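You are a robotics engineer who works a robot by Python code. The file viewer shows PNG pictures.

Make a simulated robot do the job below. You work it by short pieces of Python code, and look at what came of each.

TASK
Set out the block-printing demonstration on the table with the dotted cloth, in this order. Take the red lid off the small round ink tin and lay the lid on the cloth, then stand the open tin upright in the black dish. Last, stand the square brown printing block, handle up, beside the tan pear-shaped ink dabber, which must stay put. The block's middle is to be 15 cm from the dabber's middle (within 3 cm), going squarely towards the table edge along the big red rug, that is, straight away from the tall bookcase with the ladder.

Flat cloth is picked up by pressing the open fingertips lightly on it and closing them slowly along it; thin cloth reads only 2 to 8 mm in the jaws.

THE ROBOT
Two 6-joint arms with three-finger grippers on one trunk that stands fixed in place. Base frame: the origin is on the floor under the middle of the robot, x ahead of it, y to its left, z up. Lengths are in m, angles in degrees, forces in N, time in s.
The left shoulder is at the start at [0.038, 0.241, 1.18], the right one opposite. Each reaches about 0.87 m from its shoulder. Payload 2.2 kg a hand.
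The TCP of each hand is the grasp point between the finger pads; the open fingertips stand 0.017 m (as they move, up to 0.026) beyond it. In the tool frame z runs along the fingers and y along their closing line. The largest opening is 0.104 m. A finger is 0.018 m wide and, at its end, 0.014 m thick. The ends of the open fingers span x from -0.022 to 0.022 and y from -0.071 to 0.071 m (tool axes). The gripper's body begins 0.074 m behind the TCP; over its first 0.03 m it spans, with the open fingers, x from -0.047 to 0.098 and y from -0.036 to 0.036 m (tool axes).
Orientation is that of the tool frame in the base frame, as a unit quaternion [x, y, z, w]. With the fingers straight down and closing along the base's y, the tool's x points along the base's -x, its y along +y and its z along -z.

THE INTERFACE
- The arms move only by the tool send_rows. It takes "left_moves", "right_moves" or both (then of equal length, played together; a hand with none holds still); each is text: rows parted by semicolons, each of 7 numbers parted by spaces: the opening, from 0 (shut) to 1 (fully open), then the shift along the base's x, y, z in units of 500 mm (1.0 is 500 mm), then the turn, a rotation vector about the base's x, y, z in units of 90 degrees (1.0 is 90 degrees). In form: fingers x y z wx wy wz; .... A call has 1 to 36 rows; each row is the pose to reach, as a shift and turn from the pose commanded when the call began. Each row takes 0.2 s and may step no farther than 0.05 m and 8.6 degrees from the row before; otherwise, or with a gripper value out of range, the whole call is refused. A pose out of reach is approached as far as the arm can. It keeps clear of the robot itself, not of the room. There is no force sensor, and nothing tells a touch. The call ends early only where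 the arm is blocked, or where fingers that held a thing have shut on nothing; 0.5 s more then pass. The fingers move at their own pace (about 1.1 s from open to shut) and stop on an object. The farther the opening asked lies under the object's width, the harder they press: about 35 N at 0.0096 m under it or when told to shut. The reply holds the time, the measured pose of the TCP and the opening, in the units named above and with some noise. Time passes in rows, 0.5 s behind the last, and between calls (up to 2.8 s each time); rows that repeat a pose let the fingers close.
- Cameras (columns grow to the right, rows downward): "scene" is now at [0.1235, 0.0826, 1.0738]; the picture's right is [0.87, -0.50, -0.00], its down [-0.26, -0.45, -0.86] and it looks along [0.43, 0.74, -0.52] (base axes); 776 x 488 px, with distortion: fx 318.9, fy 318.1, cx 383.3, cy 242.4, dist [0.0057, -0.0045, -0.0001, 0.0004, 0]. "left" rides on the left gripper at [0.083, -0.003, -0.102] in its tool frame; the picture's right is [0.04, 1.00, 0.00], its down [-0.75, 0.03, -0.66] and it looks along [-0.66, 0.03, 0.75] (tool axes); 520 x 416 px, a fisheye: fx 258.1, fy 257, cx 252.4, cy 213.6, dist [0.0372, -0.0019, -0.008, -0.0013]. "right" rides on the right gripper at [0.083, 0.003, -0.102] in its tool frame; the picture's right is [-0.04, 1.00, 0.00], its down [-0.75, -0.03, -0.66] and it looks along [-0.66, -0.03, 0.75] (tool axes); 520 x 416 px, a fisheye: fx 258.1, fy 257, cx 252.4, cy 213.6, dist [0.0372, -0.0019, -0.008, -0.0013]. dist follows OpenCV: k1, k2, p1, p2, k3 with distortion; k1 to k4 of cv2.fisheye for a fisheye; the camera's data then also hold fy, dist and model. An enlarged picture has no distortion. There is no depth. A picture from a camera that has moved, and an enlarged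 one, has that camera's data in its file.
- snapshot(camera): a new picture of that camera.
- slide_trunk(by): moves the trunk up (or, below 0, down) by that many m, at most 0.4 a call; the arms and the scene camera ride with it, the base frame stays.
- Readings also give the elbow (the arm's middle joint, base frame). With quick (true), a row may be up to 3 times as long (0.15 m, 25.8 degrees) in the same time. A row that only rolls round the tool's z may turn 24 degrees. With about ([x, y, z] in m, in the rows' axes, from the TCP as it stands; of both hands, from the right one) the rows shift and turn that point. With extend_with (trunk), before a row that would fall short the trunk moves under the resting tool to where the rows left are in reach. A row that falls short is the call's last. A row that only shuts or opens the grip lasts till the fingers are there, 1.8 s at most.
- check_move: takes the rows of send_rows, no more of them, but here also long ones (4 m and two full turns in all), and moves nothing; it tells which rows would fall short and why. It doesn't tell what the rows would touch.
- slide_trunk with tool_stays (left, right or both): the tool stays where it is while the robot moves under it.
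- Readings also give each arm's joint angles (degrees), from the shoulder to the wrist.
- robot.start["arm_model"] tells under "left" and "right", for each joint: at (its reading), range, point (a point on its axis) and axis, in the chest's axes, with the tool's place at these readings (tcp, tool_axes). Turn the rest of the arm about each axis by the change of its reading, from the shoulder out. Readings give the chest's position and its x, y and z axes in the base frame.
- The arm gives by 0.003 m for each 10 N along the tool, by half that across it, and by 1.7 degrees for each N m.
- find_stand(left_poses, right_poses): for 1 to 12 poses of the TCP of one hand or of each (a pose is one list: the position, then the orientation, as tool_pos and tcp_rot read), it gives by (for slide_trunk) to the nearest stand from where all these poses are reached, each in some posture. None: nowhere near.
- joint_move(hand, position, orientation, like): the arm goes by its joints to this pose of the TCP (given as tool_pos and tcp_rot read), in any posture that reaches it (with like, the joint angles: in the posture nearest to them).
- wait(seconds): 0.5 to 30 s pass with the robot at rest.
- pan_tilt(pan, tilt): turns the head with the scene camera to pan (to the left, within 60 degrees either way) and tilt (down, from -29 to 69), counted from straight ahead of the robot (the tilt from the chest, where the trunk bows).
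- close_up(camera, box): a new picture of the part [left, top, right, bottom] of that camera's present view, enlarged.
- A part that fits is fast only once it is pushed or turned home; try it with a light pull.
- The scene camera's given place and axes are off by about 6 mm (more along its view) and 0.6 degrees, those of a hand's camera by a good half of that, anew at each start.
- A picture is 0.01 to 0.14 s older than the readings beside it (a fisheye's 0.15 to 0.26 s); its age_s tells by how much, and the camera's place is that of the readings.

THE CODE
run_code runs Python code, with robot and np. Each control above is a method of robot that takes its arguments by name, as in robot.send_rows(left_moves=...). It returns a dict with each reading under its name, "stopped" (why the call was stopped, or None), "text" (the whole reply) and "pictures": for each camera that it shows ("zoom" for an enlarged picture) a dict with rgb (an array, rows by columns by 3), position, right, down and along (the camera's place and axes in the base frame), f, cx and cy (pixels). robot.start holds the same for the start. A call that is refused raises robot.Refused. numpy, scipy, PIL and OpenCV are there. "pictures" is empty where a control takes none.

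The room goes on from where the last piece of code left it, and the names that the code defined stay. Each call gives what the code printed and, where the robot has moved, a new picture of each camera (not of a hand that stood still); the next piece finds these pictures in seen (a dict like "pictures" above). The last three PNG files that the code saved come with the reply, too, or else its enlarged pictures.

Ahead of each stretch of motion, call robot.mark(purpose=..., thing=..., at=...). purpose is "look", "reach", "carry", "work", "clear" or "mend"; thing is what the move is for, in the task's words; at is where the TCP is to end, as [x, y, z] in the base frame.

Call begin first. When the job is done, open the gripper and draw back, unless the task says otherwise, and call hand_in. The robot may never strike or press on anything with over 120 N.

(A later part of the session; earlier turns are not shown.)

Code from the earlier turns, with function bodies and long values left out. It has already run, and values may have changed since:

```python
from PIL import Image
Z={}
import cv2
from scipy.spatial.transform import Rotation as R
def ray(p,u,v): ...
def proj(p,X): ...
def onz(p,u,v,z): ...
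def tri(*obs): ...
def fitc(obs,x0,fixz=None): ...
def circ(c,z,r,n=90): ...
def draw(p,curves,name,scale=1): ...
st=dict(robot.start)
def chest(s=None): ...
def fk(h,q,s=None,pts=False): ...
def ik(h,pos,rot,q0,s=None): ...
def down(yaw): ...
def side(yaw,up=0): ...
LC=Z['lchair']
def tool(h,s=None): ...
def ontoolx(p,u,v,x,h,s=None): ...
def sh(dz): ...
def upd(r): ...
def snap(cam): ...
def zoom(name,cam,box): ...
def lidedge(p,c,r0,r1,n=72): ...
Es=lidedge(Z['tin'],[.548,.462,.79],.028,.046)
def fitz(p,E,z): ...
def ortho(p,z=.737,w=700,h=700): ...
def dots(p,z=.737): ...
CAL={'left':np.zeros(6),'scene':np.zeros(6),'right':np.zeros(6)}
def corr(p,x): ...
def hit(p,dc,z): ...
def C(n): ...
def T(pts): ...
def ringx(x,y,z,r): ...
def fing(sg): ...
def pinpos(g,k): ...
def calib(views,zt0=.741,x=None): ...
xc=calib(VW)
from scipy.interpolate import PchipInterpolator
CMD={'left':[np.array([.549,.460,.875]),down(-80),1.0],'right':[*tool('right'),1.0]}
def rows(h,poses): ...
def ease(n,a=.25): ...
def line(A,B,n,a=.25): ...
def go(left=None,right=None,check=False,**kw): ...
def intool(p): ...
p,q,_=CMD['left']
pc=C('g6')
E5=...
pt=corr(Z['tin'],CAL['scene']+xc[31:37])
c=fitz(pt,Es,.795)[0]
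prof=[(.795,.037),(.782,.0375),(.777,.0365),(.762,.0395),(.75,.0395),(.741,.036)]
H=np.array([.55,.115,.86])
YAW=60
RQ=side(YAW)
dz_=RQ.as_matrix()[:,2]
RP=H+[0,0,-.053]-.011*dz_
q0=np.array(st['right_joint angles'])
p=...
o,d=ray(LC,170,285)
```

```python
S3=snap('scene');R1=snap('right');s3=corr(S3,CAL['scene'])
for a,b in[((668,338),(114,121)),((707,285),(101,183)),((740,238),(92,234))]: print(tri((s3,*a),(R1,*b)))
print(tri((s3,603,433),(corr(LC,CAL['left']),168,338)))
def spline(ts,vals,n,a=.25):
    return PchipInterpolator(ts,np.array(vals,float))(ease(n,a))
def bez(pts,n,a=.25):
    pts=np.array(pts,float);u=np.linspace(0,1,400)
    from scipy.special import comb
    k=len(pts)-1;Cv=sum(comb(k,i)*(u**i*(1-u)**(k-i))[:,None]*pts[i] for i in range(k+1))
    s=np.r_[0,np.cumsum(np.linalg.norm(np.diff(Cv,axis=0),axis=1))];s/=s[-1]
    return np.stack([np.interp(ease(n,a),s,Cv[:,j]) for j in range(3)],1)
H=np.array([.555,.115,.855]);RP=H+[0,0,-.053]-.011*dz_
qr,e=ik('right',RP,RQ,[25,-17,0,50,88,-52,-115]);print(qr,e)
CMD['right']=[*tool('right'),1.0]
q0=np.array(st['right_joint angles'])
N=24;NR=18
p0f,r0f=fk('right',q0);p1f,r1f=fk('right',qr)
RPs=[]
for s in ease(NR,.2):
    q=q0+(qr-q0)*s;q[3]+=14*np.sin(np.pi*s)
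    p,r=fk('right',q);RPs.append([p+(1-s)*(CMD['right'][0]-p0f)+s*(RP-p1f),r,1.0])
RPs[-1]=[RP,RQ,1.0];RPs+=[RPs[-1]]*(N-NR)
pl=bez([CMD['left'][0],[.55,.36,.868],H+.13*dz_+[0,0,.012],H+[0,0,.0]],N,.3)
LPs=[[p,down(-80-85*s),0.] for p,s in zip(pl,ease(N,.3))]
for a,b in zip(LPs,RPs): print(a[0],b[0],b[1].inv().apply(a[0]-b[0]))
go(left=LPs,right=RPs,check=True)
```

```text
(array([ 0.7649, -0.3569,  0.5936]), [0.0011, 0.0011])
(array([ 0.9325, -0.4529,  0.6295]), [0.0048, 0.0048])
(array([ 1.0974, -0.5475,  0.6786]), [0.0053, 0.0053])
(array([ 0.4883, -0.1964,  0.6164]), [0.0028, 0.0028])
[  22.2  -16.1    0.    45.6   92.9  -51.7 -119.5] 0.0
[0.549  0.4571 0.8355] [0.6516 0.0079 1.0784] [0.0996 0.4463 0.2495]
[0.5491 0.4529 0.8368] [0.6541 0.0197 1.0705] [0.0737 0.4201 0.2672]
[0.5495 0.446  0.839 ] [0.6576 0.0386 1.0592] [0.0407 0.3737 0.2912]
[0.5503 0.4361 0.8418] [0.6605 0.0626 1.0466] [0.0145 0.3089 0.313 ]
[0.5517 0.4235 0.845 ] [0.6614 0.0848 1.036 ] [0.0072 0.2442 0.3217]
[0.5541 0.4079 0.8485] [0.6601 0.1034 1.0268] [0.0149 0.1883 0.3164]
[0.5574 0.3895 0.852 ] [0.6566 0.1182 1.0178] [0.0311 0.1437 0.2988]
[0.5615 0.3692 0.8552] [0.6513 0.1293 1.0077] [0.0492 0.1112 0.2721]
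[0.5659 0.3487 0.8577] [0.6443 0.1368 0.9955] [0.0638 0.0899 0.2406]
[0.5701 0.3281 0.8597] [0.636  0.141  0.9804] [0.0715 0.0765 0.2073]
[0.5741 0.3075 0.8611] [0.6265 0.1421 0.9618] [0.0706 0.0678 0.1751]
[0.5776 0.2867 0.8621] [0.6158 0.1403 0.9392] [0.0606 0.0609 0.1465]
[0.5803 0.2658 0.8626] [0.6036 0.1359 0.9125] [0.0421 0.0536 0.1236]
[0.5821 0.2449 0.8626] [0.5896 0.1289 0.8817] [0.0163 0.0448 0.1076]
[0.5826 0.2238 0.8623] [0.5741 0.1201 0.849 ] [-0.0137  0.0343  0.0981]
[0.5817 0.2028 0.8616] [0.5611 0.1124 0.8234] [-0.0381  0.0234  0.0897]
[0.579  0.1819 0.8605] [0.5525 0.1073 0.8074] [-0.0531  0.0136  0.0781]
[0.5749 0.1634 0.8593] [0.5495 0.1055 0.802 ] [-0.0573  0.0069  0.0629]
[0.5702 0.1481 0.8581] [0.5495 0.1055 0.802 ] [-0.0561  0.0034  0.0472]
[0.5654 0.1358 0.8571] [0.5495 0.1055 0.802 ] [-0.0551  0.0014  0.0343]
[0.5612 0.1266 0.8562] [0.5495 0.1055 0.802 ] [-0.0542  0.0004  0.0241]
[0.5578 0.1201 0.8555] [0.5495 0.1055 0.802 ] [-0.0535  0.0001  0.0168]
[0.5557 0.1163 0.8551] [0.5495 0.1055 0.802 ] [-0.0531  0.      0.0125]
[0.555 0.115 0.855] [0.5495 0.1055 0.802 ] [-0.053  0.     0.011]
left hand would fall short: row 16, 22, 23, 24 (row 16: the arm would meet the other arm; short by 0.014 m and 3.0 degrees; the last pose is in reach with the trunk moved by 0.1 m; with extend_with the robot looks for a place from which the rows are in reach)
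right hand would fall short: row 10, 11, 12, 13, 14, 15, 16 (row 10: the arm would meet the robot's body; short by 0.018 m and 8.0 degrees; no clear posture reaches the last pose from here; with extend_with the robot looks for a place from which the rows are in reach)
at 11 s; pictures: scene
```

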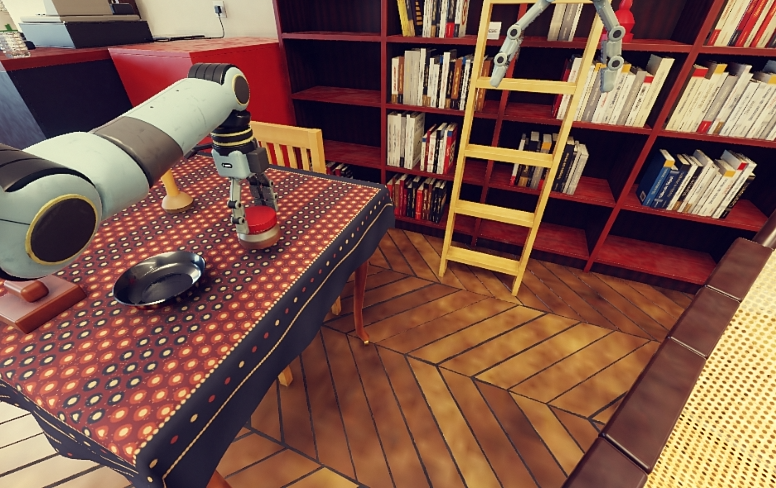

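```python
import time
def pl_(p,r): return [*map(float,p),*map(float,r.as_quat())]
t0=time.time()
for q1 in(15,30,45,60):
    for q2 in(-16,-12,-8,-4,0,5):
        q=[q1,q2,0,45,90,-60,-115];p,r=fk('right',q)
        a=robot.check_move(right_moves=rows('right',[[p,r,1.]]))
        print(q1,q2,p.round(2),robot.find_stand(right_poses=[pl_(p,r)])['text'],'|',a['text'][:230])
print(time.time()-t0,a.keys())
```

```text
15 -16 [0.46 0.12 0.75] by: None | right hand would fall short: row 1 (row 1: the arm would meet the robot's body; short by 0.401 m and 102.0 degrees; no clear posture reaches the last pose from here; with extend_with the robot looks for a place from which the rows
15 -12 [0.46 0.08 0.72] by: None | right hand would fall short: row 1 (row 1: the arm would meet the robot's body; short by 0.407 m and 99.0 degrees; no clear posture reaches the last pose from here; with extend_with the robot looks for a place from which the rows 
15 -8 [0.47 0.03 0.7 ] by: None | right hand would fall short: row 1 (row 1: the arm would meet the robot's body; short by 0.417 m and 96.0 degrees; another posture of the arm reaches the last pose; with extend_with the robot looks for a place from which the rows 
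15 -4 [ 0.47 -0.01  0.69] by: -0.2 | right hand would fall short: row 1 (row 1: the arm would meet the robot's body; short by 0.431 m and 94.0 degrees; another posture of the arm reaches the last pose; with extend_with the robot looks for a place from which the rows 
15 0 [ 0.48 -0.06  0.67] by: -0.2 | right hand would fall short: row 1 (row 1: the arm would meet the robot's body; short by 0.446 m and 92.0 degrees; another posture of the arm reaches the last pose; with extend_with the robot looks for a place from which the rows 
15 5 [ 0.48 -0.12  0.66] by: -0.2 | right hand would fall short: row 1 (row 1: the arm would meet the robot's body; short by 0.467 m and 88.0 degrees; another posture of the arm reaches the last pose; with extend_with the robot looks for a place from which the rows 
30 -16 [0.58 0.12 0.87] by: None | right hand would fall short: row 1 (row 1: the arm would meet the robot's body; short by 0.246 m and 112.0 degrees; no clear posture reaches the last pose from here; with extend_with the robot looks for a place from which the rows
30 -12 [0.59 0.08 0.85] by: None | right hand would fall short: row 1 (row 1: the arm would meet the robot's body; short by 0.245 m and 110.0 degrees; another posture of the arm reaches the last pose; with extend_with the robot looks for a place from which the rows
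30 -8 [0.6  0.03 0.84] by: -0.1 | right hand would fall short: row 1 (row 1: the arm would meet the robot's body; short by 0.251 m and 107.0 degrees; another posture of the arm reaches the last pose; with extend_with the robot looks for a place from which the rows
30 -4 [ 0.6  -0.01  0.82] by: -0.2 | right hand would fall short: row 1 (row 1: the arm would meet the robot's body; short by 0.263 m and 104.0 degrees; another posture of the arm reaches the last pose; with extend_with the robot looks for a place from which the rows
30 0 [ 0.61 -0.06  0.81] by: -0.2 | right hand would fall short: row 1 (row 1: the arm would meet the robot's body; short by 0.28 m and 102.0 degrees; another posture of the arm reaches the last pose; with extend_with the robot looks for a place from which the rows 
30 5 [ 0.62 -0.12  0.8 ] by: -0.2 | right hand would fall short: row 1 (row 1: the arm would meet the robot's body; short by 0.308 m and 99.0 degrees; another posture of the arm reaches the last pose; with extend_with the robot looks for a place from which the rows 
45 -16 [0.65 0.12 1.03] by: None | right hand would fall short: row 1 (row 1: the arm would meet the robot's body; short by 0.125 m and 123.0 degrees; another posture of the arm reaches the last pose; with extend_with the robot looks for a place from which the rows
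45 -12 [0.67 0.08 1.01] by: -0.3 | right hand would fall short: row 1 (row 1: the arm would meet the robot's body; short by 0.101 m and 120.0 degrees; another posture of the arm reaches the last pose; with extend_with the robot looks for a place from which the rows
45 -8 [0.68 0.03 1.  ] by: -0.3 | right hand would fall short: row 1 (row 1: the arm would meet the robot's body; short by 0.094 m and 118.0 degrees; another posture of the arm reaches the last pose; with extend_with the robot looks for a place from which the rows
45 -4 [ 0.7  -0.01  0.98] by: -0.3 | right hand would fall short: row 1 (row 1: the arm would meet the robot's body; short by 0.107 m and 115.0 degrees; another posture of the arm reaches the last pose; with extend_with the robot looks for a place from which the rows
45 0 [ 0.71 -0.06  0.97] by: -0.3 | right hand would fall short: row 1 (row 1: the arm would meet the robot's body; short by 0.134 m and 113.0 degrees; another posture of the arm reaches the last pose; with extend_with the robot looks for a place from which the rows
45 5 [ 0.72 -0.12  0.96] by: -0.3 | right hand would fall short: row 1 (row 1: the arm would meet the robot's body; short by 0.177 m and 110.0 degrees; another posture of the arm reaches the last pose; with extend_with the robot looks for a place from which the rows
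60 -16 [0.69 0.12 1.2 ] by: -0.2 | right hand would fall short: row 1 (row 1: the arm would meet the robot's body; short by 0.168 m and 134.0 degrees; another posture of the arm reaches the last pose; with extend_with the robot looks for a place from which the rows
60 -12 [0.71 0.08 1.19] by: -0.2 | right hand would fall short: row 1 (row 1: the arm would meet the robot's body; short by 0.14 m and 132.0 degrees; another posture of the arm reaches the last pose; with extend_with the robot looks for a place from which the rows 
60 -8 [0.73 0.03 1.18] by: -0.2 | right hand would fall short: row 1 (row 1: the arm would meet the robot's body; short by 0.124 m and 130.0 degrees; another posture of the arm reaches the last pose; with extend_with the robot looks for a place from which the rows
60 -4 [ 0.74 -0.01  1.17] by: -0.2 | right hand would fall short: row 1 (row 1: the arm would meet the robot's body; short by 0.124 m and 127.0 degrees; another posture of the arm reaches the last pose; with extend_with the robot looks for a place from which the rows
60 0 [ 0.75 -0.06  1.16] by: -0.2 | right hand would fall short: row 1 (row 1: the arm would meet the robot's body; short by 0.141 m and 125.0 degrees; another posture of the arm reaches the last pose; with extend_with the robot looks for a place from which the rows
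60 5 [ 0.77 -0.12  1.15] by: -0.2 | right hand would fall short: row 1 (row 1: the arm would meet the robot's body; short by 0.177 m and 121.0 degrees; another posture of the arm reaches the last pose; with extend_with the robot looks for a place from which the rows
18.835885763168335 dict_keys(['stopped', 'text', 'right hand would fall short', 'pictures'])
at 11 s; pictures: scene
```

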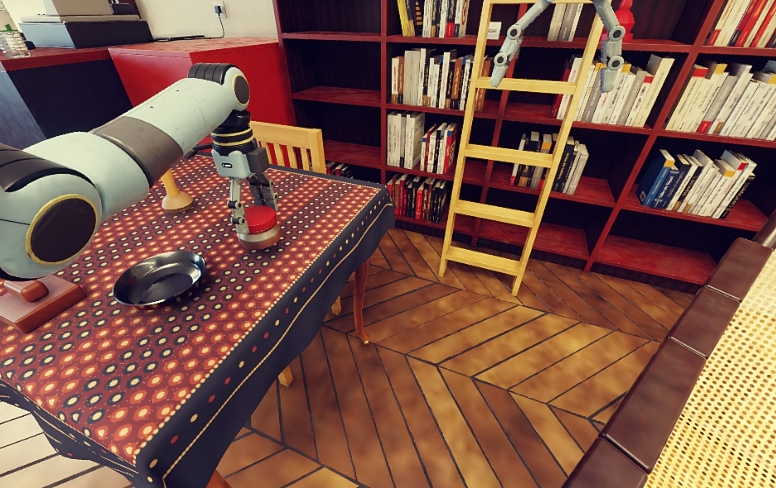

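```python
import re
def jpath(h,qs):
    out=[];p0,_=fk(h,st[h+'_joint angles']);off=CMD[h][0]-p0
    for q in qs:
        p,r=fk(h,q);out.append([p,r,CMD[h][2]])
    return out
q0=np.array(st['right_joint angles'])
for q1 in(25,32,40,48,56):
    qa=np.array([q1,-6,0,40,85,-70,-110.])
    qs=[q0+(qa-q0)*s for s in np.linspace(0,1,17)[1:]]
    for k in range(1,17):
        q=qa.copy();q[1]-=k;qs.append(q)
    t=robot.check_move(right_moves=rows('right',jpath('right',qs)))['text']
    print(q1,t[:260])
```

```text
25 right hand would fall short: row 22, 23, 24, 25, 26, 27, 28, 29, 30, 31, 32 (row 22: the arm would meet the robot's body; short by 0.013 m and 1.0 degrees; no clear posture reaches the last pose from here; with extend_with the robot looks for a place from whic
32 right hand would fall short: row 24, 25, 26, 27, 28, 29, 30, 31, 32 (row 24: the arm would meet the robot's body; short by 0.011 m and 1.0 degrees; no clear posture reaches the last pose from here; with extend_with the robot looks for a place from which the ro
40 right hand would fall short: row 26, 27, 28, 29, 30, 31, 32 (row 26: the arm would meet the robot's body; short by 0.009 m and 1.0 degrees; no clear posture reaches the last pose from here; with extend_with the robot looks for a place from which the rows are i
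48 right hand would fall short: row 28, 29, 30, 31, 32 (row 28: the arm would meet the robot's body; short by 0.009 m and 1.0 degrees; no clear posture reaches the last pose from here; with extend_with the robot looks for a place from which the rows are in reach)
56 right hand would fall short: row 30, 31, 32 (row 30: the arm would meet the robot's body; short by 0.014 m and 1.0 degrees; no clear posture reaches the last pose from here; with extend_with the robot looks for a place from which the rows are in reach)
at 11 s; pictures: scene
```

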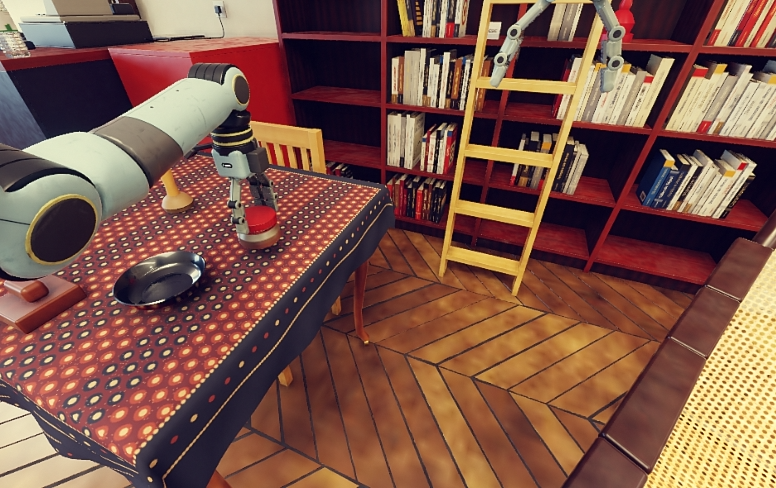

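```python
def marg(q): return round(q[1]+11+.26*(q[0]-25),1)
for x,yaw in[(.55,85),(.57,78),(.59,72),(.60,68),(.61,66),(.62,62)]:
  for y in(.08,.10,.12):
    for z in(.865,):
        Hh=np.array([x,y,z]);ql,el=ik('left',Hh,down(-165),[40,-15,0,70,-13,-105,-160]);ql2,e2=ik('left',Hh+[0,0,.03],down(-165),ql)
        rq=side(yaw);qr,er=ik('right',Hh+[0,0,-.053]-.011*rq.as_matrix()[:,2],rq,[30,-14,0,40,90,-60,-115])
        print(x,y,z,yaw,'L',ql,el,marg(ql),ql2[5],'R',qr,er,marg(qr))
```

```text
0.55 0.08 0.865 85 L [  38.1  -19.8    0.    71.1  -16.8 -108.  -158.4] 0.0 -5.4 -112.3 R [  45.9   -8.6    0.    10.5   91.2  -76.  -126.1] 0.0075 7.8
0.55 0.1 0.865 85 L [  37.6  -17.6    0.    72.9  -15.1 -109.  -159.6] 0.0 -3.3 -113.3 R [  45.9  -10.3    0.    10.6   90.9  -73.8 -126.1] 0.0098 6.1
0.55 0.12 0.865 85 L [  37.2  -15.3    0.    74.4  -13.3 -109.9 -160.7] 0.0 -1.1 -114.3 R [  45.8  -12.1    0.    10.5   90.5  -71.6 -126.2] 0.0125 4.3
0.57 0.08 0.865 78 L [  42.2  -18.5    0.    64.5  -14.6 -105.5 -156.8] 0.0 -3.0 -109.8 R [  45.5   -9.     0.    10.5   95.7  -70.7 -127.7] 0.0044 7.3
0.57 0.1 0.865 78 L [  41.5  -16.5    0.    66.4  -13.2 -106.5 -158.2] 0.0 -1.2 -110.9 R [  45.5  -10.7    0.    10.5   95.3  -68.5 -127.9] 0.0068 5.6
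0.57 0.12 0.865 78 L [  41.   -14.3    0.    68.   -11.7 -107.4 -159.4] 0.0 0.9 -111.8 R [  45.5  -12.5    0.    10.6   95.   -66.2 -128. ] 0.0097 3.8
0.59 0.08 0.865 72 L [  46.6  -17.3    0.    57.   -12.6 -102.4 -155.4] 0.0 -0.7 -106.9 R [  45.3   -9.5    0.    10.6   99.6  -65.6 -129.4] 0.0038 6.8
0.59 0.1 0.865 72 L [  45.8  -15.4    0.    59.1  -11.4 -103.5 -156.9] 0.0 1.0 -107.9 R [  45.3  -11.3    0.    10.5   99.4  -63.4 -129.7] 0.0064 5.0
0.59 0.12 0.865 72 L [  45.1  -13.4    0.    60.9  -10.1 -104.5 -158.3] 0.0 2.8 -108.9 R [  45.3  -13.     0.    10.5   99.1  -61.1 -130. ] 0.0094 3.3
0.6 0.08 0.865 68 L [  49.   -16.7    0.    52.7  -11.6 -100.6 -154.8] 0.0 0.5 -105.1 R [  45.1  -10.     0.    10.6  102.6  -62.5 -131. ] 0.002 6.2
0.6 0.1 0.865 68 L [  48.1  -14.9    0.    55.   -10.5 -101.8 -156.4] 0.0 2.1 -106.3 R [  45.1  -11.8    0.    10.5  102.4  -60.3 -131.4] 0.0048 4.4
0.6 0.12 0.865 68 L [  47.4  -12.9    0.    56.9   -9.3 -102.8 -157.8] 0.0 3.9 -107.2 R [  45.1  -13.5    0.    10.5  102.2  -58.  -131.8] 0.008 2.7
0.61 0.08 0.865 66 L [  51.7  -16.2    0.    48.   -10.6  -98.5 -154.1] 0.0 1.7 -103.2 R [  45.2  -10.3    0.    10.5  103.9  -60.3 -131.6] 0.004 6.0
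0.61 0.1 0.865 66 L [  50.6  -14.4    0.    50.5   -9.6  -99.8 -155.8] 0.0 3.3 -104.4 R [  45.2  -12.     0.    10.5  103.8  -58.1 -132. ] 0.0068 4.3
0.61 0.12 0.865 66 L [  49.8  -12.5    0.    52.6   -8.5 -100.8 -157.3] 0.0 4.9 -105.4 R [  45.2  -13.8    0.    10.5  103.6  -55.8 -132.4] 0.0101 2.5
0.62 0.08 0.865 62 L [  54.6  -15.7    0.    42.6   -9.5  -96.1 -153.5] 0.0 3.0 -101.0 R [  45.   -10.9    0.    10.5  107.2  -57.2 -133.6] 0.0028 5.3
0.62 0.1 0.865 62 L [  53.4  -13.9    0.    45.5   -8.7  -97.5 -155.2] 0.0 4.5 -102.3 R [  45.   -12.6    0.    10.5  107.1  -54.9 -134.2] 0.0058 3.6
0.62 0.12 0.865 62 L [  52.4  -12.1    0.    47.8   -7.8  -98.6 -156.8] 0.0 6.0 -103.3 R [  45.   -14.4    0.    10.5  107.1  -52.6 -134.8] 0.0093 1.8
at 11 s; pictures: none, as the robot has not moved
```

```python
for x,yaw in[(.59,68),(.595,66),(.60,65),(.605,63),(.61,60)]:
  for y in(.09,.10):
    for z in(.88,.89):
        Hh=np.array([x,y,z]);ql,el=ik('left',Hh,down(-165),[40,-15,0,70,-13,-105,-160]);ql2,e2=ik('left',Hh+[0,0,.03],down(-165),ql)
        rq=side(yaw);qr,er=ik('right',Hh+[0,0,-.053]-.011*rq.as_matrix()[:,2],rq,[30,-14,0,40,90,-60,-115])
        print(x,y,z,yaw,'L',ql,el,marg(ql),ql2[5],'R',qr,er,marg(qr))
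for y in(.15,.2,.25,.3,.35,.4,.45): print(y,ik('left',np.array([.60,y,.915]),down(0),ql))
```

```text
0.59 0.09 0.88 68 L [  46.7  -16.6    0.    59.8  -12.2 -105.3 -156.4] 0.0 0.0 -109.5 R [  34.5  -11.5    0.    32.9   93.9  -60.6 -117.7] 0.0 2.0
0.59 0.09 0.89 68 L [  47.1  -16.8    0.    60.9  -12.3 -106.7 -156.6] 0.0 -0.1 -110.9 R [  32.6  -11.7    0.    38.1   91.5  -60.4 -113.8] 0.0 1.3
0.59 0.1 0.88 68 L [  46.3  -15.6    0.    60.8  -11.6 -105.8 -157.2] 0.0 0.9 -110.0 R [  35.4  -12.3    0.    31.    94.2  -59.8 -118.9] 0.0 1.4
0.59 0.1 0.89 68 L [  46.8  -15.8    0.    61.9  -11.7 -107.2 -157.3] 0.0 0.9 -111.4 R [  33.3  -12.6    0.    36.6   91.6  -59.7 -114.8] 0.0 0.6
0.595 0.09 0.88 66 L [  47.8  -16.3    0.    57.8  -11.7 -104.4 -156.1] 0.0 0.6 -108.7 R [  33.9  -11.8    0.    33.8   94.5  -58.6 -117.9] 0.0 1.5
0.595 0.09 0.89 66 L [  48.2  -16.5    0.    58.9  -11.8 -105.9 -156.2] 0.0 0.5 -110.1 R [  32.1  -12.1    0.    38.8   92.1  -58.4 -114.1] 0.0 0.7
0.595 0.1 0.88 66 L [  47.4  -15.4    0.    58.9  -11.1 -104.9 -156.9] 0.0 1.4 -109.2 R [  34.8  -12.6    0.    31.9   94.9  -57.8 -119.2] 0.0 0.9
0.595 0.1 0.89 66 L [  47.9  -15.5    0.    59.9  -11.2 -106.4 -157. ] 0.0 1.5 -110.6 R [  32.8  -12.9    0.    37.3   92.2  -57.6 -115.1] 0.0 0.1
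0.6 0.09 0.88 65 L [  49.   -16.1    0.    55.8  -11.2 -103.5 -155.8] 0.0 1.1 -107.8 R [  34.6  -11.9    0.    32.5   95.5  -57.6 -118.9] 0.0 1.6
0.6 0.09 0.89 65 L [  49.4  -16.2    0.    56.9  -11.3 -105.  -155.9] 0.0 1.1 -109.2 R [  32.7  -12.2    0.    37.8   92.9  -57.3 -114.9] 0.0 0.8
0.6 0.1 0.88 65 L [  48.6  -15.1    0.    56.9  -10.7 -104.1 -156.6] 0.0 2.0 -108.4 R [  35.5  -12.7    0.    30.6   96.   -56.9 -120.2] 0.0 1.0
0.6 0.1 0.89 65 L [  49.   -15.2    0.    57.9  -10.8 -105.5 -156.7] 0.0 2.0 -109.7 R [  33.4  -13.     0.    36.2   93.1  -56.6 -116. ] 0.0 0.2
0.605 0.09 0.88 63 L [  50.2  -15.8    0.    53.6  -10.7 -102.6 -155.5] 0.0 1.8 -106.9 R [  34.1  -12.2    0.    33.2   96.3  -55.6 -119.3] 0.0 1.2
0.605 0.09 0.89 63 L [  50.5  -15.9    0.    54.8  -10.8 -104.1 -155.6] 0.0 1.7 -108.3 R [  32.3  -12.5    0.    38.4   93.5  -55.3 -115.2] 0.0 0.4
0.605 0.1 0.88 63 L [  49.8  -14.8    0.    54.7  -10.2 -103.1 -156.3] 0.0 2.6 -107.5 R [  35.   -13.1    0.    31.3   96.8  -54.9 -120.7] 0.0 0.5
0.605 0.1 0.89 63 L [  50.1  -15.     0.    55.9  -10.3 -104.6 -156.4] 0.0 2.5 -108.9 R [  33.   -13.4    0.    36.8   93.7  -54.6 -116.4] 0.0 -0.3
0.61 0.09 0.88 60 L [  51.5  -15.5    0.    51.4  -10.3 -101.6 -155.2] 0.0 2.4 -106.0 R [  32.7  -12.9    0.    35.5   96.9  -52.5 -119.4] 0.0 0.1
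0.61 0.09 0.89 60 L [  51.8  -15.7    0.    52.6  -10.3 -103.1 -155.3] 0.0 2.3 -107.4 R [  31.   -13.2    0.    40.2   94.   -52.2 -115.4] 0.0 -0.6
0.61 0.1 0.88 60 L [  51.   -14.6    0.    52.5   -9.8 -102.1 -156. ] 0.0 3.2 -106.5 R [  33.5  -13.7    0.    33.6   97.4  -51.8 -120.8] 0.0 -0.5
0.61 0.1 0.89 60 L [  51.3  -14.7    0.    53.7   -9.9 -103.6 -156.1] 0.0 3.1 -107.9 R [  31.7  -14.     0.    38.7   94.3  -51.5 -116.6] 0.0 -1.3
0.15 (array([  48.8,  -10.3,    0. ,   64.2,   -7.6, -111.2,    4.8]), 0.0)
0.2 (array([  48.1,   -4.7,    0. ,   66.3,   -3.6, -112.4,    2.1]), 0.0)
0.25 (array([  48. ,    1. ,    0. ,   66.9,    0.8, -112.7,   -0.4]), 0.0)
0.3 (array([  48.3,    6.8,    0. ,   65.8,    5. , -112.1,   -3. ]), 0.0)
0.35 (array([  49.2,   12.2,    0. ,   63.1,    8.9, -110.5,   -5.9]), 0.0)
0.4 (array([  50.8,   17.3,    0. ,   58.5,   11.9, -108.1,   -9.4]), 0.0)
0.45 (array([  53.5,   21.8,    0. ,   51.7,   13.8, -104.7,  -13.8]), 0.0)
at 11 s; pictures: none, as the robot has not moved
```

```python
H=np.array([.60,.097,.88]);YAW=66.5
RQ=side(YAW);dz_=RQ.as_matrix()[:,2];RP=H+[0,0,-.053]-.011*dz_
qr,e=ik('right',RP,RQ,[30,-14,0,40,90,-60,-115]);print(qr,e,marg(qr))
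q0=np.array(st['right_joint angles'])
N=27;NR=17;D=5
p0f,r0f=fk('right',q0);p1f,r1f=fk('right',qr)
RPs=[]
for s in ease(NR,.2):
    q=q0+(qr-q0)*s;q[3]+=8*np.sin(np.pi*s);q[1]+=1.5*np.sin(np.pi*s)
    p,r=fk('right',q);RPs.append([p+(1-s)*(CMD['right'][0]-p0f)+s*(RP-p1f),r,1.0])
RPs[-1]=[RP,RQ,1.0];RPs+=[RPs[-1]]*(N-NR)
pl=bez([CMD['left'][0],[.57,.36,.885],H+.13*dz_+[0,0,.014],H],N-D,.3)
LPs=[CMD['left']]*D+[[p,down(-80-88*s),0.] for p,s in zip(pl,ease(N-D,.3))]
for a,b in zip(LPs,RPs): print(a[0],b[0],b[1].inv().apply(a[0]-b[0]))
print(max(np.degrees((a[1]*b[1].inv()).magnitude()) for a,b in zip(RPs[1:],RPs)))
go(left=LPs,right=RPs,check=True)
```

```text
[  37.3  -12.1    0.    27.6   96.5  -58.7 -121.1] 0.0 2.1
[0.549  0.4585 0.835 ] [0.6511 0.0069 1.0775] [0.097  0.4488 0.2498]
[0.549  0.4585 0.835 ] [0.6521 0.0158 1.0671] [0.0631 0.4292 0.2688]
[0.549  0.4585 0.835 ] [0.6533 0.0302 1.0514] [0.0165 0.3909 0.2967]
[0.549  0.4585 0.835 ] [0.654  0.0481 1.0334] [-0.0265  0.334   0.3264]
[0.549  0.4585 0.835 ] [0.6537 0.0647 1.0175] [-0.0498  0.2749  0.3483]
[0.5494 0.4569 0.8358] [0.6522 0.079  1.0033] [-0.0553  0.2198  0.3606]
[0.5505 0.4519 0.8382] [0.6495 0.091  0.99  ] [-0.0472  0.1727  0.3621]
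[0.5525 0.4436 0.8421] [0.6459 0.1004 0.9769] [-0.0312  0.1363  0.3537]
[0.5557 0.432  0.8471] [0.6413 0.1073 0.9631] [-0.013   0.1114  0.3371]
[0.5602 0.4168 0.8529] [0.636  0.1115 0.948 ] [0.0025 0.0966 0.3141]
[0.5662 0.3981 0.8591] [0.6301 0.113  0.931 ] [0.0113 0.0893 0.2872]
[0.5735 0.3761 0.8654] [0.6236 0.1116 0.9116] [0.0111 0.0863 0.2589]
[0.5812 0.3533 0.8708] [0.6164 0.1075 0.8894] [0.0016 0.0856 0.2338]
[0.5887 0.3302 0.8753] [0.6085 0.1006 0.8649] [-0.0164  0.085   0.2138]
[0.5959 0.3068 0.8789] [0.6017 0.0936 0.8445] [-0.0358  0.0802  0.1974]
[0.6024 0.2832 0.8817] [0.5972 0.0887 0.8315] [-0.0503  0.0705  0.1814]
[0.6081 0.2593 0.8838] [0.5956 0.0869 0.827 ] [-0.0568  0.0573  0.163 ]
[0.6126 0.235  0.8852] [0.5956 0.0869 0.827 ] [-0.0582  0.0435  0.1426]
[0.6157 0.2105 0.8859] [0.5956 0.0869 0.827 ] [-0.0589  0.0309  0.1214]
[0.6169 0.1859 0.8859] [0.5956 0.0869 0.827 ] [-0.0589  0.0199  0.0993]
[0.616  0.1619 0.8852] [0.5956 0.0869 0.827 ] [-0.0582  0.0112  0.0769]
[0.6133 0.1415 0.8841] [0.5956 0.0869 0.827 ] [-0.0571  0.0055  0.0572]
[0.6097 0.1251 0.8828] [0.5956 0.0869 0.827 ] [-0.0558  0.0023  0.0407]
[0.606  0.1126 0.8817] [0.5956 0.0869 0.827 ] [-0.0547  0.0007  0.0277]
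[0.6028 0.1039 0.8808] [0.5956 0.0869 0.827 ] [-0.0538  0.0001  0.0184]
[0.6007 0.0987 0.8802] [0.5956 0.0869 0.827 ] [-0.0532  0.      0.0129]
[0.6   0.097 0.88 ] [0.5956 0.0869 0.827 ] [-0.053 -0.     0.011]
12.440373308556694
every row is in reach
at 11 s; pictures: scene
```

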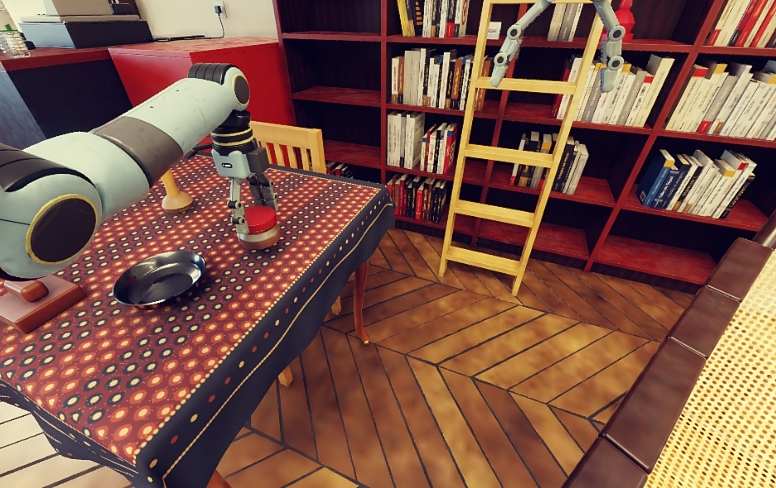

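```python
N=23;NR=18;D=4
w=(RQ*CMD['right'][1].inv()).as_rotvec()
RPs=[]
for s in ease(NR,.2):
    q=q0+(qr-q0)*s;q[3]+=8*np.sin(np.pi*s);q[1]+=1.5*np.sin(np.pi*s)
    p,r=fk('right',q);r2=R.from_rotvec(w*s)*CMD['right'][1]
    p=p-r.apply([0,0,.212])+r2.apply([0,0,.212])
    RPs.append([p+(1-s)*(CMD['right'][0]-p0f)+s*(RP-p1f),r2,1.0])
RPs[-1]=[RP,RQ,1.0];RPs+=[RPs[-1]]*(N-NR)
Hpre=H+.075*dz_+[0,0,.005]
pl=bez([CMD['left'][0],[.57,.36,.885],H+.14*dz_+[0,0,.01],Hpre],N-D,.3)
LPs=[CMD['left']]*D+[[p,down(-80-88*s),0.] for p,s in zip(pl,ease(N-D,.3))]
print(max(np.degrees((a[1]*b[1].inv()).magnitude()) for a,b in zip(RPs[1:],RPs)))
t=robot.check_move(left_moves=rows('left',LPs),right_moves=rows('right',RPs))['text'];print(t)
assert 'every row' in t
robot.mark(purpose='carry',thing='ink tin, to the right hand that will hold it',at=Hpre.tolist())
r=go(left=LPs,right=RPs)
uv=proj(snap('scene'),H)[0];print(uv)
zoom('h1','scene',[int(uv[0]-90),int(uv[1]-50),int(uv[0]+90),int(uv[1]+70)])
```

```text
7.397031693784897
every row is in reach
t: 16.5
left_tool_pos: [0.6287, 0.1651, 0.8859]
left_tcp_rot: [0.995, 0.105, -0.002, 0.001]
left_finger_gap: 0.0724
left_joint angles: [53.6, -7.6, 0.0, 50.1, -4.7, -101.8, -163.0]
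right_tool_pos: [0.595, 0.0883, 0.8275]
right_tcp_rot: [-0.386, 0.592, 0.389, 0.591]
right_finger_gap: 0.1042
right_joint angles: [36.4, -12.3, 0.0, 29.0, 95.9, -58.5, -120.3]
left joints allow a turn about the tool's z of: [10.0, -330.0]
right joints allow a turn about the tool's z of: [290.0, -50.0]
trunk travel left (down, up): [-0.443, 0.298]
chest position: [0.0114, 0.0004, 1.2518]
head pan, tilt: [22.0, 36.1]
left err [-0.0012 -0.0007  0.0009] [-0.14  0.22  0.05]
right err [-0.0006  0.0014  0.0005] [ 0.16  0.2  -0.04]
[451.4822 213.2052]
at 17 s; pictures: scene, right, left, 110_zoom.png
```

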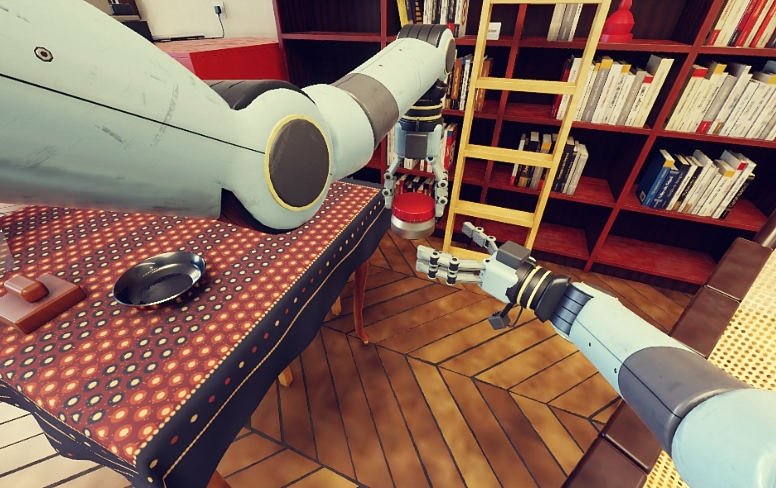

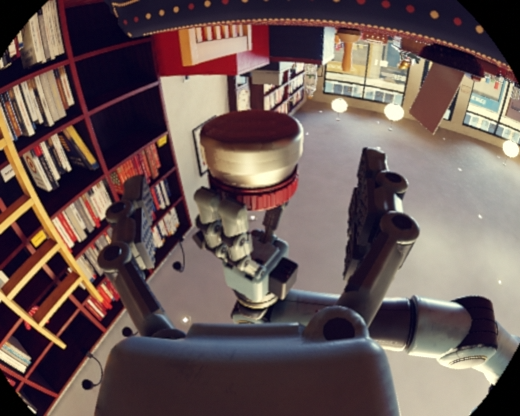

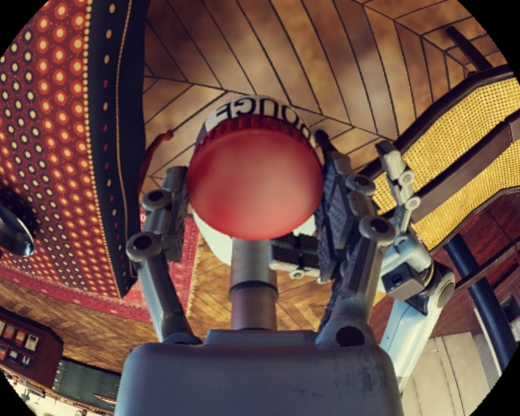

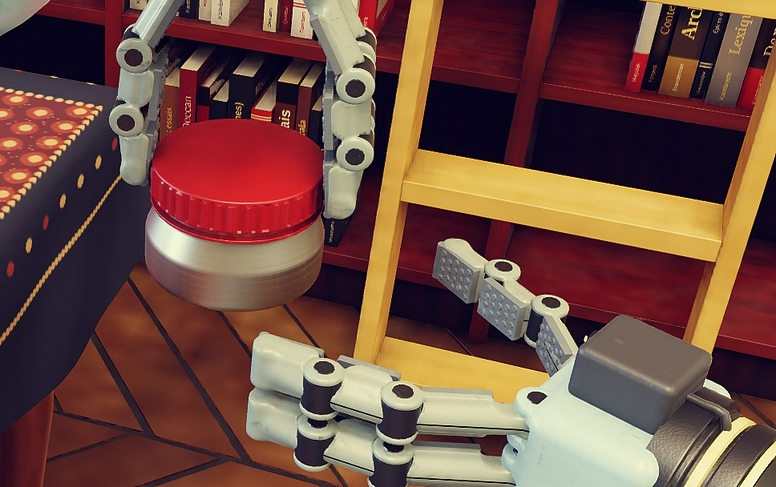

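```python
robot.mark(purpose='carry',thing='ink tin, into the right hand',at=H.tolist())
H2=H+[.0005,.0015,0]
r=go(left=line(CMD['left'],[H2,down(-168),0.],6,.35))
zoom('h2','scene',[405,190,505,275]);zoom('r2','right',[130,90,400,300])
def tincurves():
    P,Rr=tool('left');return [P+Rr.apply(circ([.0005,0],z,r)) for z,r in[(.011,.037),(.0245,.0375),(.047,.04),(.059,.04),(.065,.036)]]
def rf():
    P,Rr=tool('right');return [P+Rr.apply([[-.009,-.06,.0164],[.009,-.06,.0164]]),P+Rr.apply([[-.022,.06,.0164],[.022,.06,.0164]])]
draw(C('h2'),tincurves()+rf(),'a.png');draw(Z['r2'],tincurves()+rf(),'b.png')
```

```text
t: 18.1
left_tool_pos: [0.6017, 0.1005, 0.8787]
left_tcp_rot: [0.995, 0.105, -0.001, 0.0]
left_finger_gap: 0.0724
left_joint angles: [48.4, -15.1, 0.0, 57.1, -10.6, -104.2, -159.5]
right_tool_pos: [0.595, 0.0883, 0.8278]
right_tcp_rot: [-0.386, 0.591, 0.389, 0.591]
right_finger_gap: 0.1042
right_joint angles: [36.4, -12.3, 0.0, 29.1, 95.9, -58.5, -120.4]
left joints allow a turn about the tool's z of: [10.0, -330.0]
trunk travel left (down, up): [-0.443, 0.298]
chest position: [0.0114, 0.0003, 1.2518]
head pan, tilt: [22.0, 36.1]
left err [ 0.0012  0.002  -0.0013] [-0.01  0.11  0.05]
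at 18 s; pictures: scene, right, left, a.png, b.png
```

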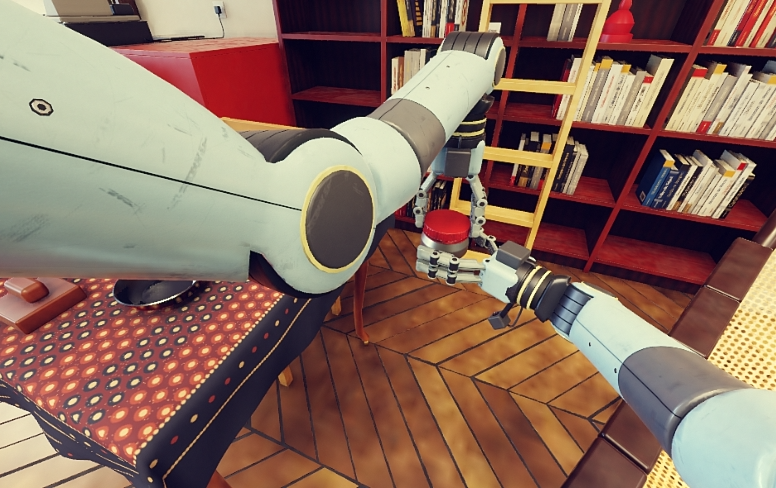

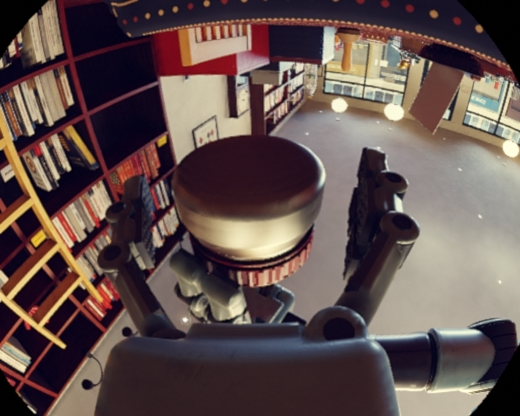

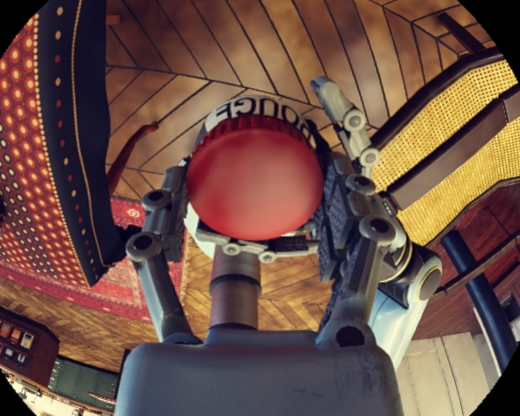

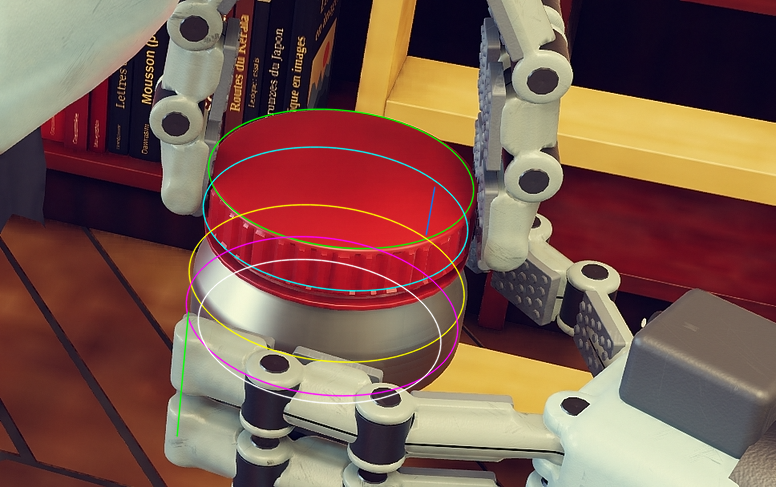

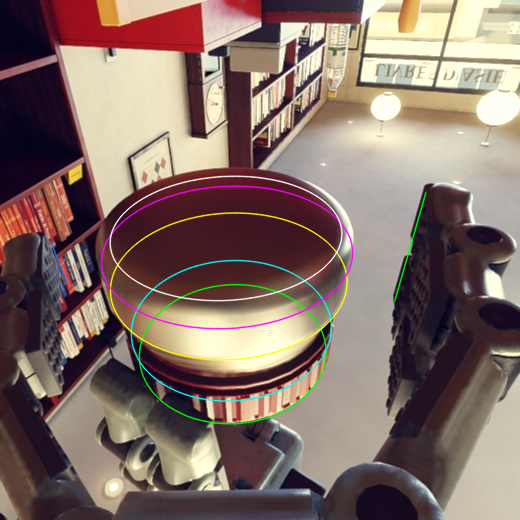

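```python
robot.mark(purpose='reach',thing='ink tin',at=RP.tolist())
H3=H2+[-.0015,-.001,.0015]
r=go(left=[[H3,down(-168),0.]]*4,right=[[RP,RQ,g] for g in(.9,.8,.72,0.)])
zoom('h3','scene',[405,190,505,275]);zoom('r3','right',[130,90,400,300]);zoom('l6','left',[140,70,390,300])
P,Rr=tool('right');print(Rr.inv().apply(tool('left')[0]-P))
```

```text
t: 19.6
left_tool_pos: [0.6006, 0.097, 0.881]
left_tcp_rot: [0.995, 0.105, -0.002, 0.001]
left_finger_gap: 0.0724
left_joint angles: [48.3, -15.3, 0.0, 57.6, -10.7, -104.7, -159.5]
right_tool_pos: [0.5955, 0.0876, 0.8277]
right_tcp_rot: [-0.387, 0.592, 0.388, 0.591]
right_finger_gap: 0.0774
right_joint angles: [36.0, -12.2, 0.0, 30.0, 95.4, -58.4, -119.6]
left joints allow a turn about the tool's z of: [10.0, -330.0]
right joints allow a turn about the tool's z of: [290.0, -50.0]
trunk travel left (down, up): [-0.443, 0.298]
chest position: [0.0114, 0.0003, 1.2518]
head pan, tilt: [22.0, 36.1]
left err [ 0.0016 -0.0005 -0.0005] [-0.14  0.22  0.05]
right err [-0.0001  0.0007  0.0007] [ 0.02  0.11 -0.04]
[-0.0533 -0.0008  0.0106]
at 20 s; pictures: scene, right, 117_zoom.png, 118_zoom.png, 119_zoom.png
```

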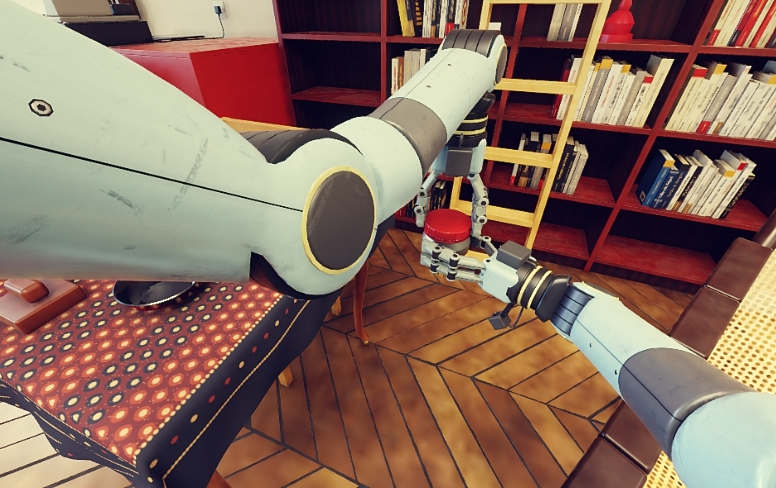

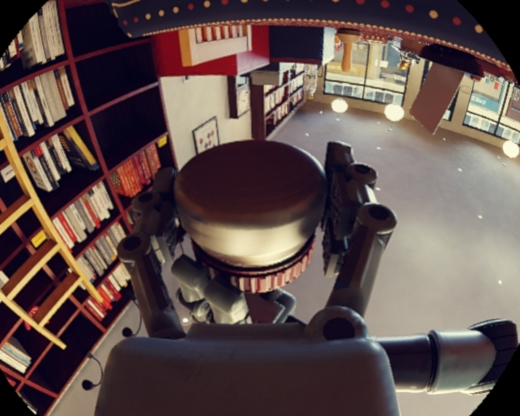

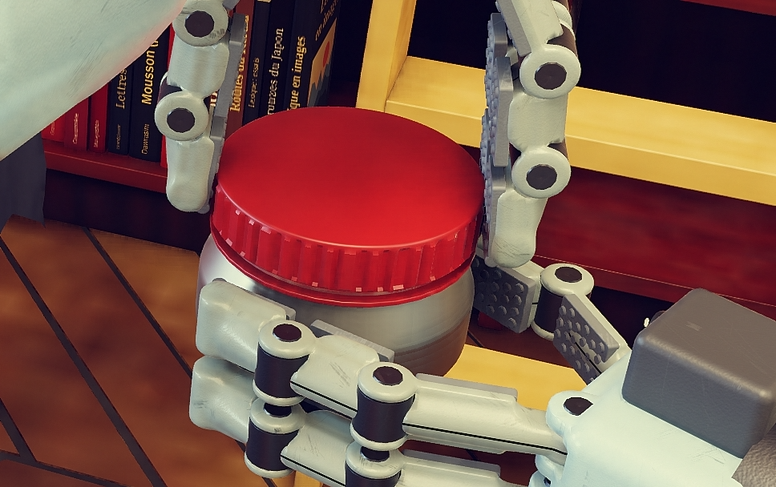

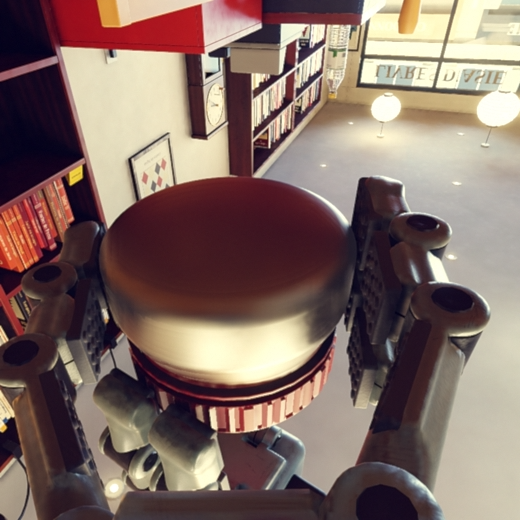

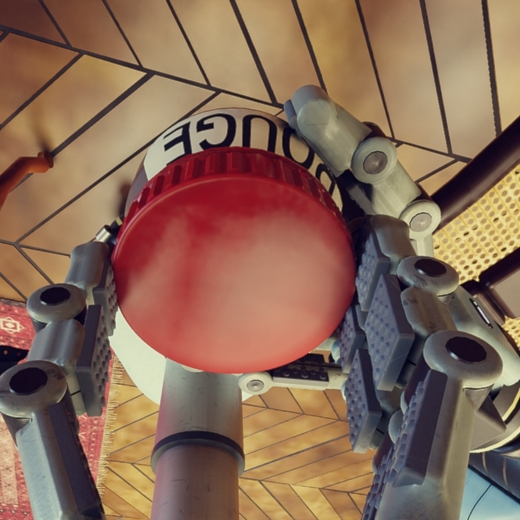

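```python
go(left=[[H3+[0,0,.003*s],down(-168+320*s),0.] for s in ease(20)],check=True)
robot.mark(purpose='work',thing='red lid of the ink tin',at=(H3+[0,0,.001]).tolist())
ps=[[H3+[0,0,.001*s],down(-168+110*s),0.] for s in ease(16,.17)]
r=go(left=ps)
zoom('h4','scene',[405,190,505,275]);zoom('r4','right',[130,90,400,300]);zoom('l7','left',[140,70,390,300])
P,Rr=tool('right');print(Rr.inv().apply(tool('left')[0]-P))
```

```text
every row is in reach
t: 23.2
left_tool_pos: [0.6003, 0.0967, 0.8849]
left_tcp_rot: [0.494, 0.87, 0.001, 0.001]
left_finger_gap: 0.0715
left_joint angles: [48.4, -15.6, 0.0, 57.9, -11.0, -104.8, -50.6]
right_tool_pos: [0.5927, 0.0878, 0.8276]
right_tcp_rot: [-0.397, 0.586, 0.395, 0.585]
right_finger_gap: 0.0757
right_joint angles: [37.8, -12.0, 0.0, 26.8, 95.5, -60.1, -121.0]
left joints allow a turn about the tool's z of: [120.0, -220.0]
trunk travel left (down, up): [-0.443, 0.298]
chest position: [0.0115, 0.0002, 1.2518]
head pan, tilt: [22.0, 36.1]
left err [ 0.0013 -0.0008  0.0024] [ 0.04 -0.16 -1.18]
[-0.0573 -0.0038  0.0109]
at 23 s; pictures: scene, right, left, 123_zoom.png, 124_zoom.png, 125_zoom.png
```

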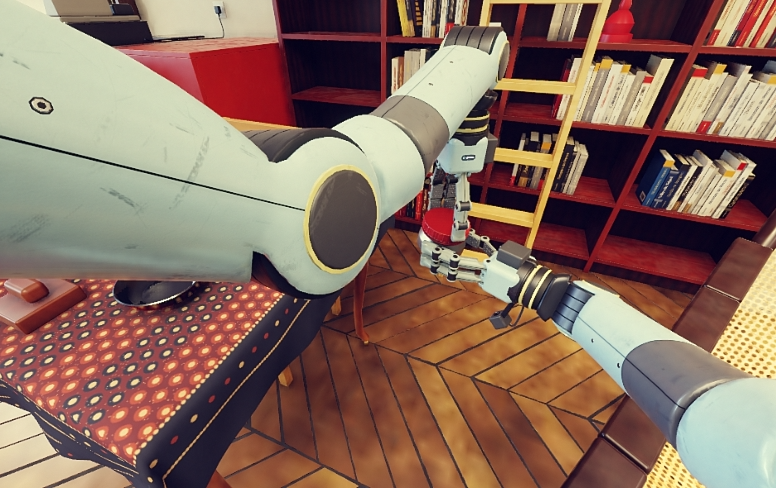

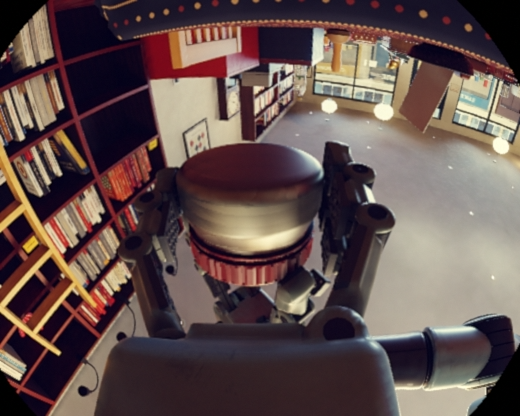

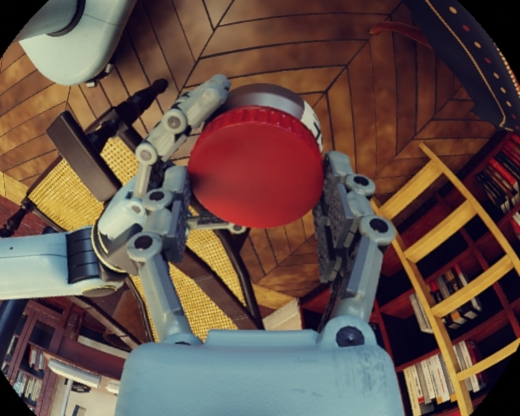

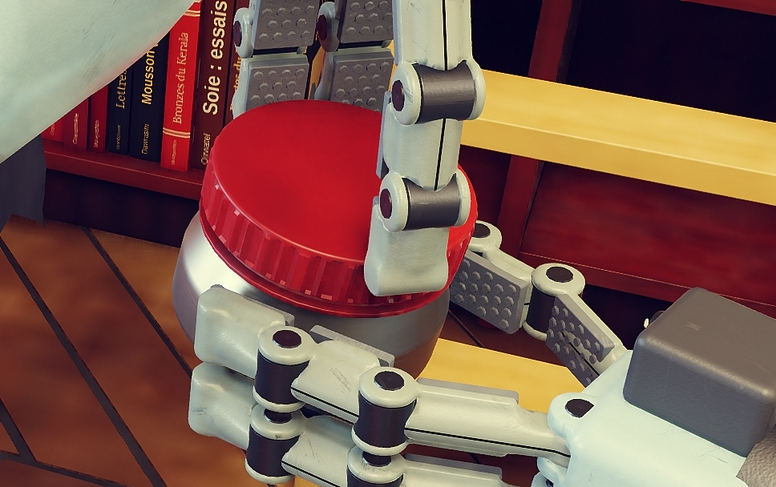

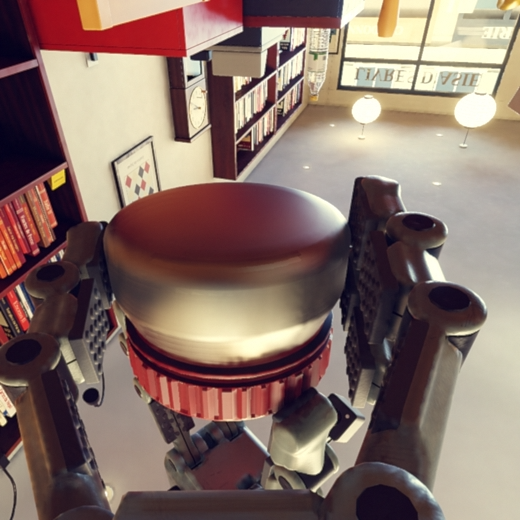

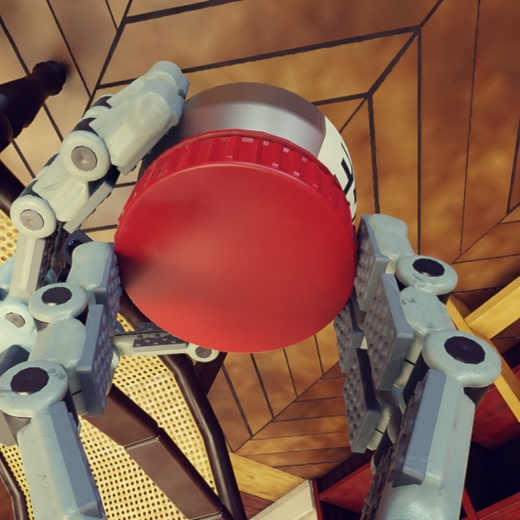

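```python
zoom('r5','right',[170,200,340,320]);zoom('l8','left',[180,70,340,170])
a=np.hstack([cv2.resize(Z['r3']['rgb'][300:460,110:350],None,fx=3,fy=3,interpolation=cv2.INTER_CUBIC),cv2.resize(Z['r4']['rgb'][290:450,110:350],None,fx=3,fy=3,interpolation=cv2.INTER_CUBIC)])
b=np.hstack([cv2.resize(Z['l6']['rgb'][95:255,115:355],None,fx=3,fy=3,interpolation=cv2.INTER_CUBIC),cv2.resize(Z['l7']['rgb'][75:235,115:355],None,fx=3,fy=3,interpolation=cv2.INTER_CUBIC)])
Image.fromarray(np.vstack([a,b])).save('a.png');Image.fromarray(Z['r5']['rgb']).save('b.png');Image.fromarray(Z['l8']['rgb']).save('c.png')
snap('scene');print(st['t'],tool('left')[0],np.degrees((tool('left')[1]*CMD['left'][1].inv()).as_rotvec()),tool('right')[0]-RP,np.degrees((tool('right')[1]*RQ.inv()).as_rotvec()))
```

```text
23.2 [0.6003 0.0967 0.8849] [ 0.0446 -0.1557 -1.1772] [-0.0029  0.0009  0.0006] [-0.18   -0.0211  1.6445]
at 23 s; pictures: a.png, b.png, c.png
```

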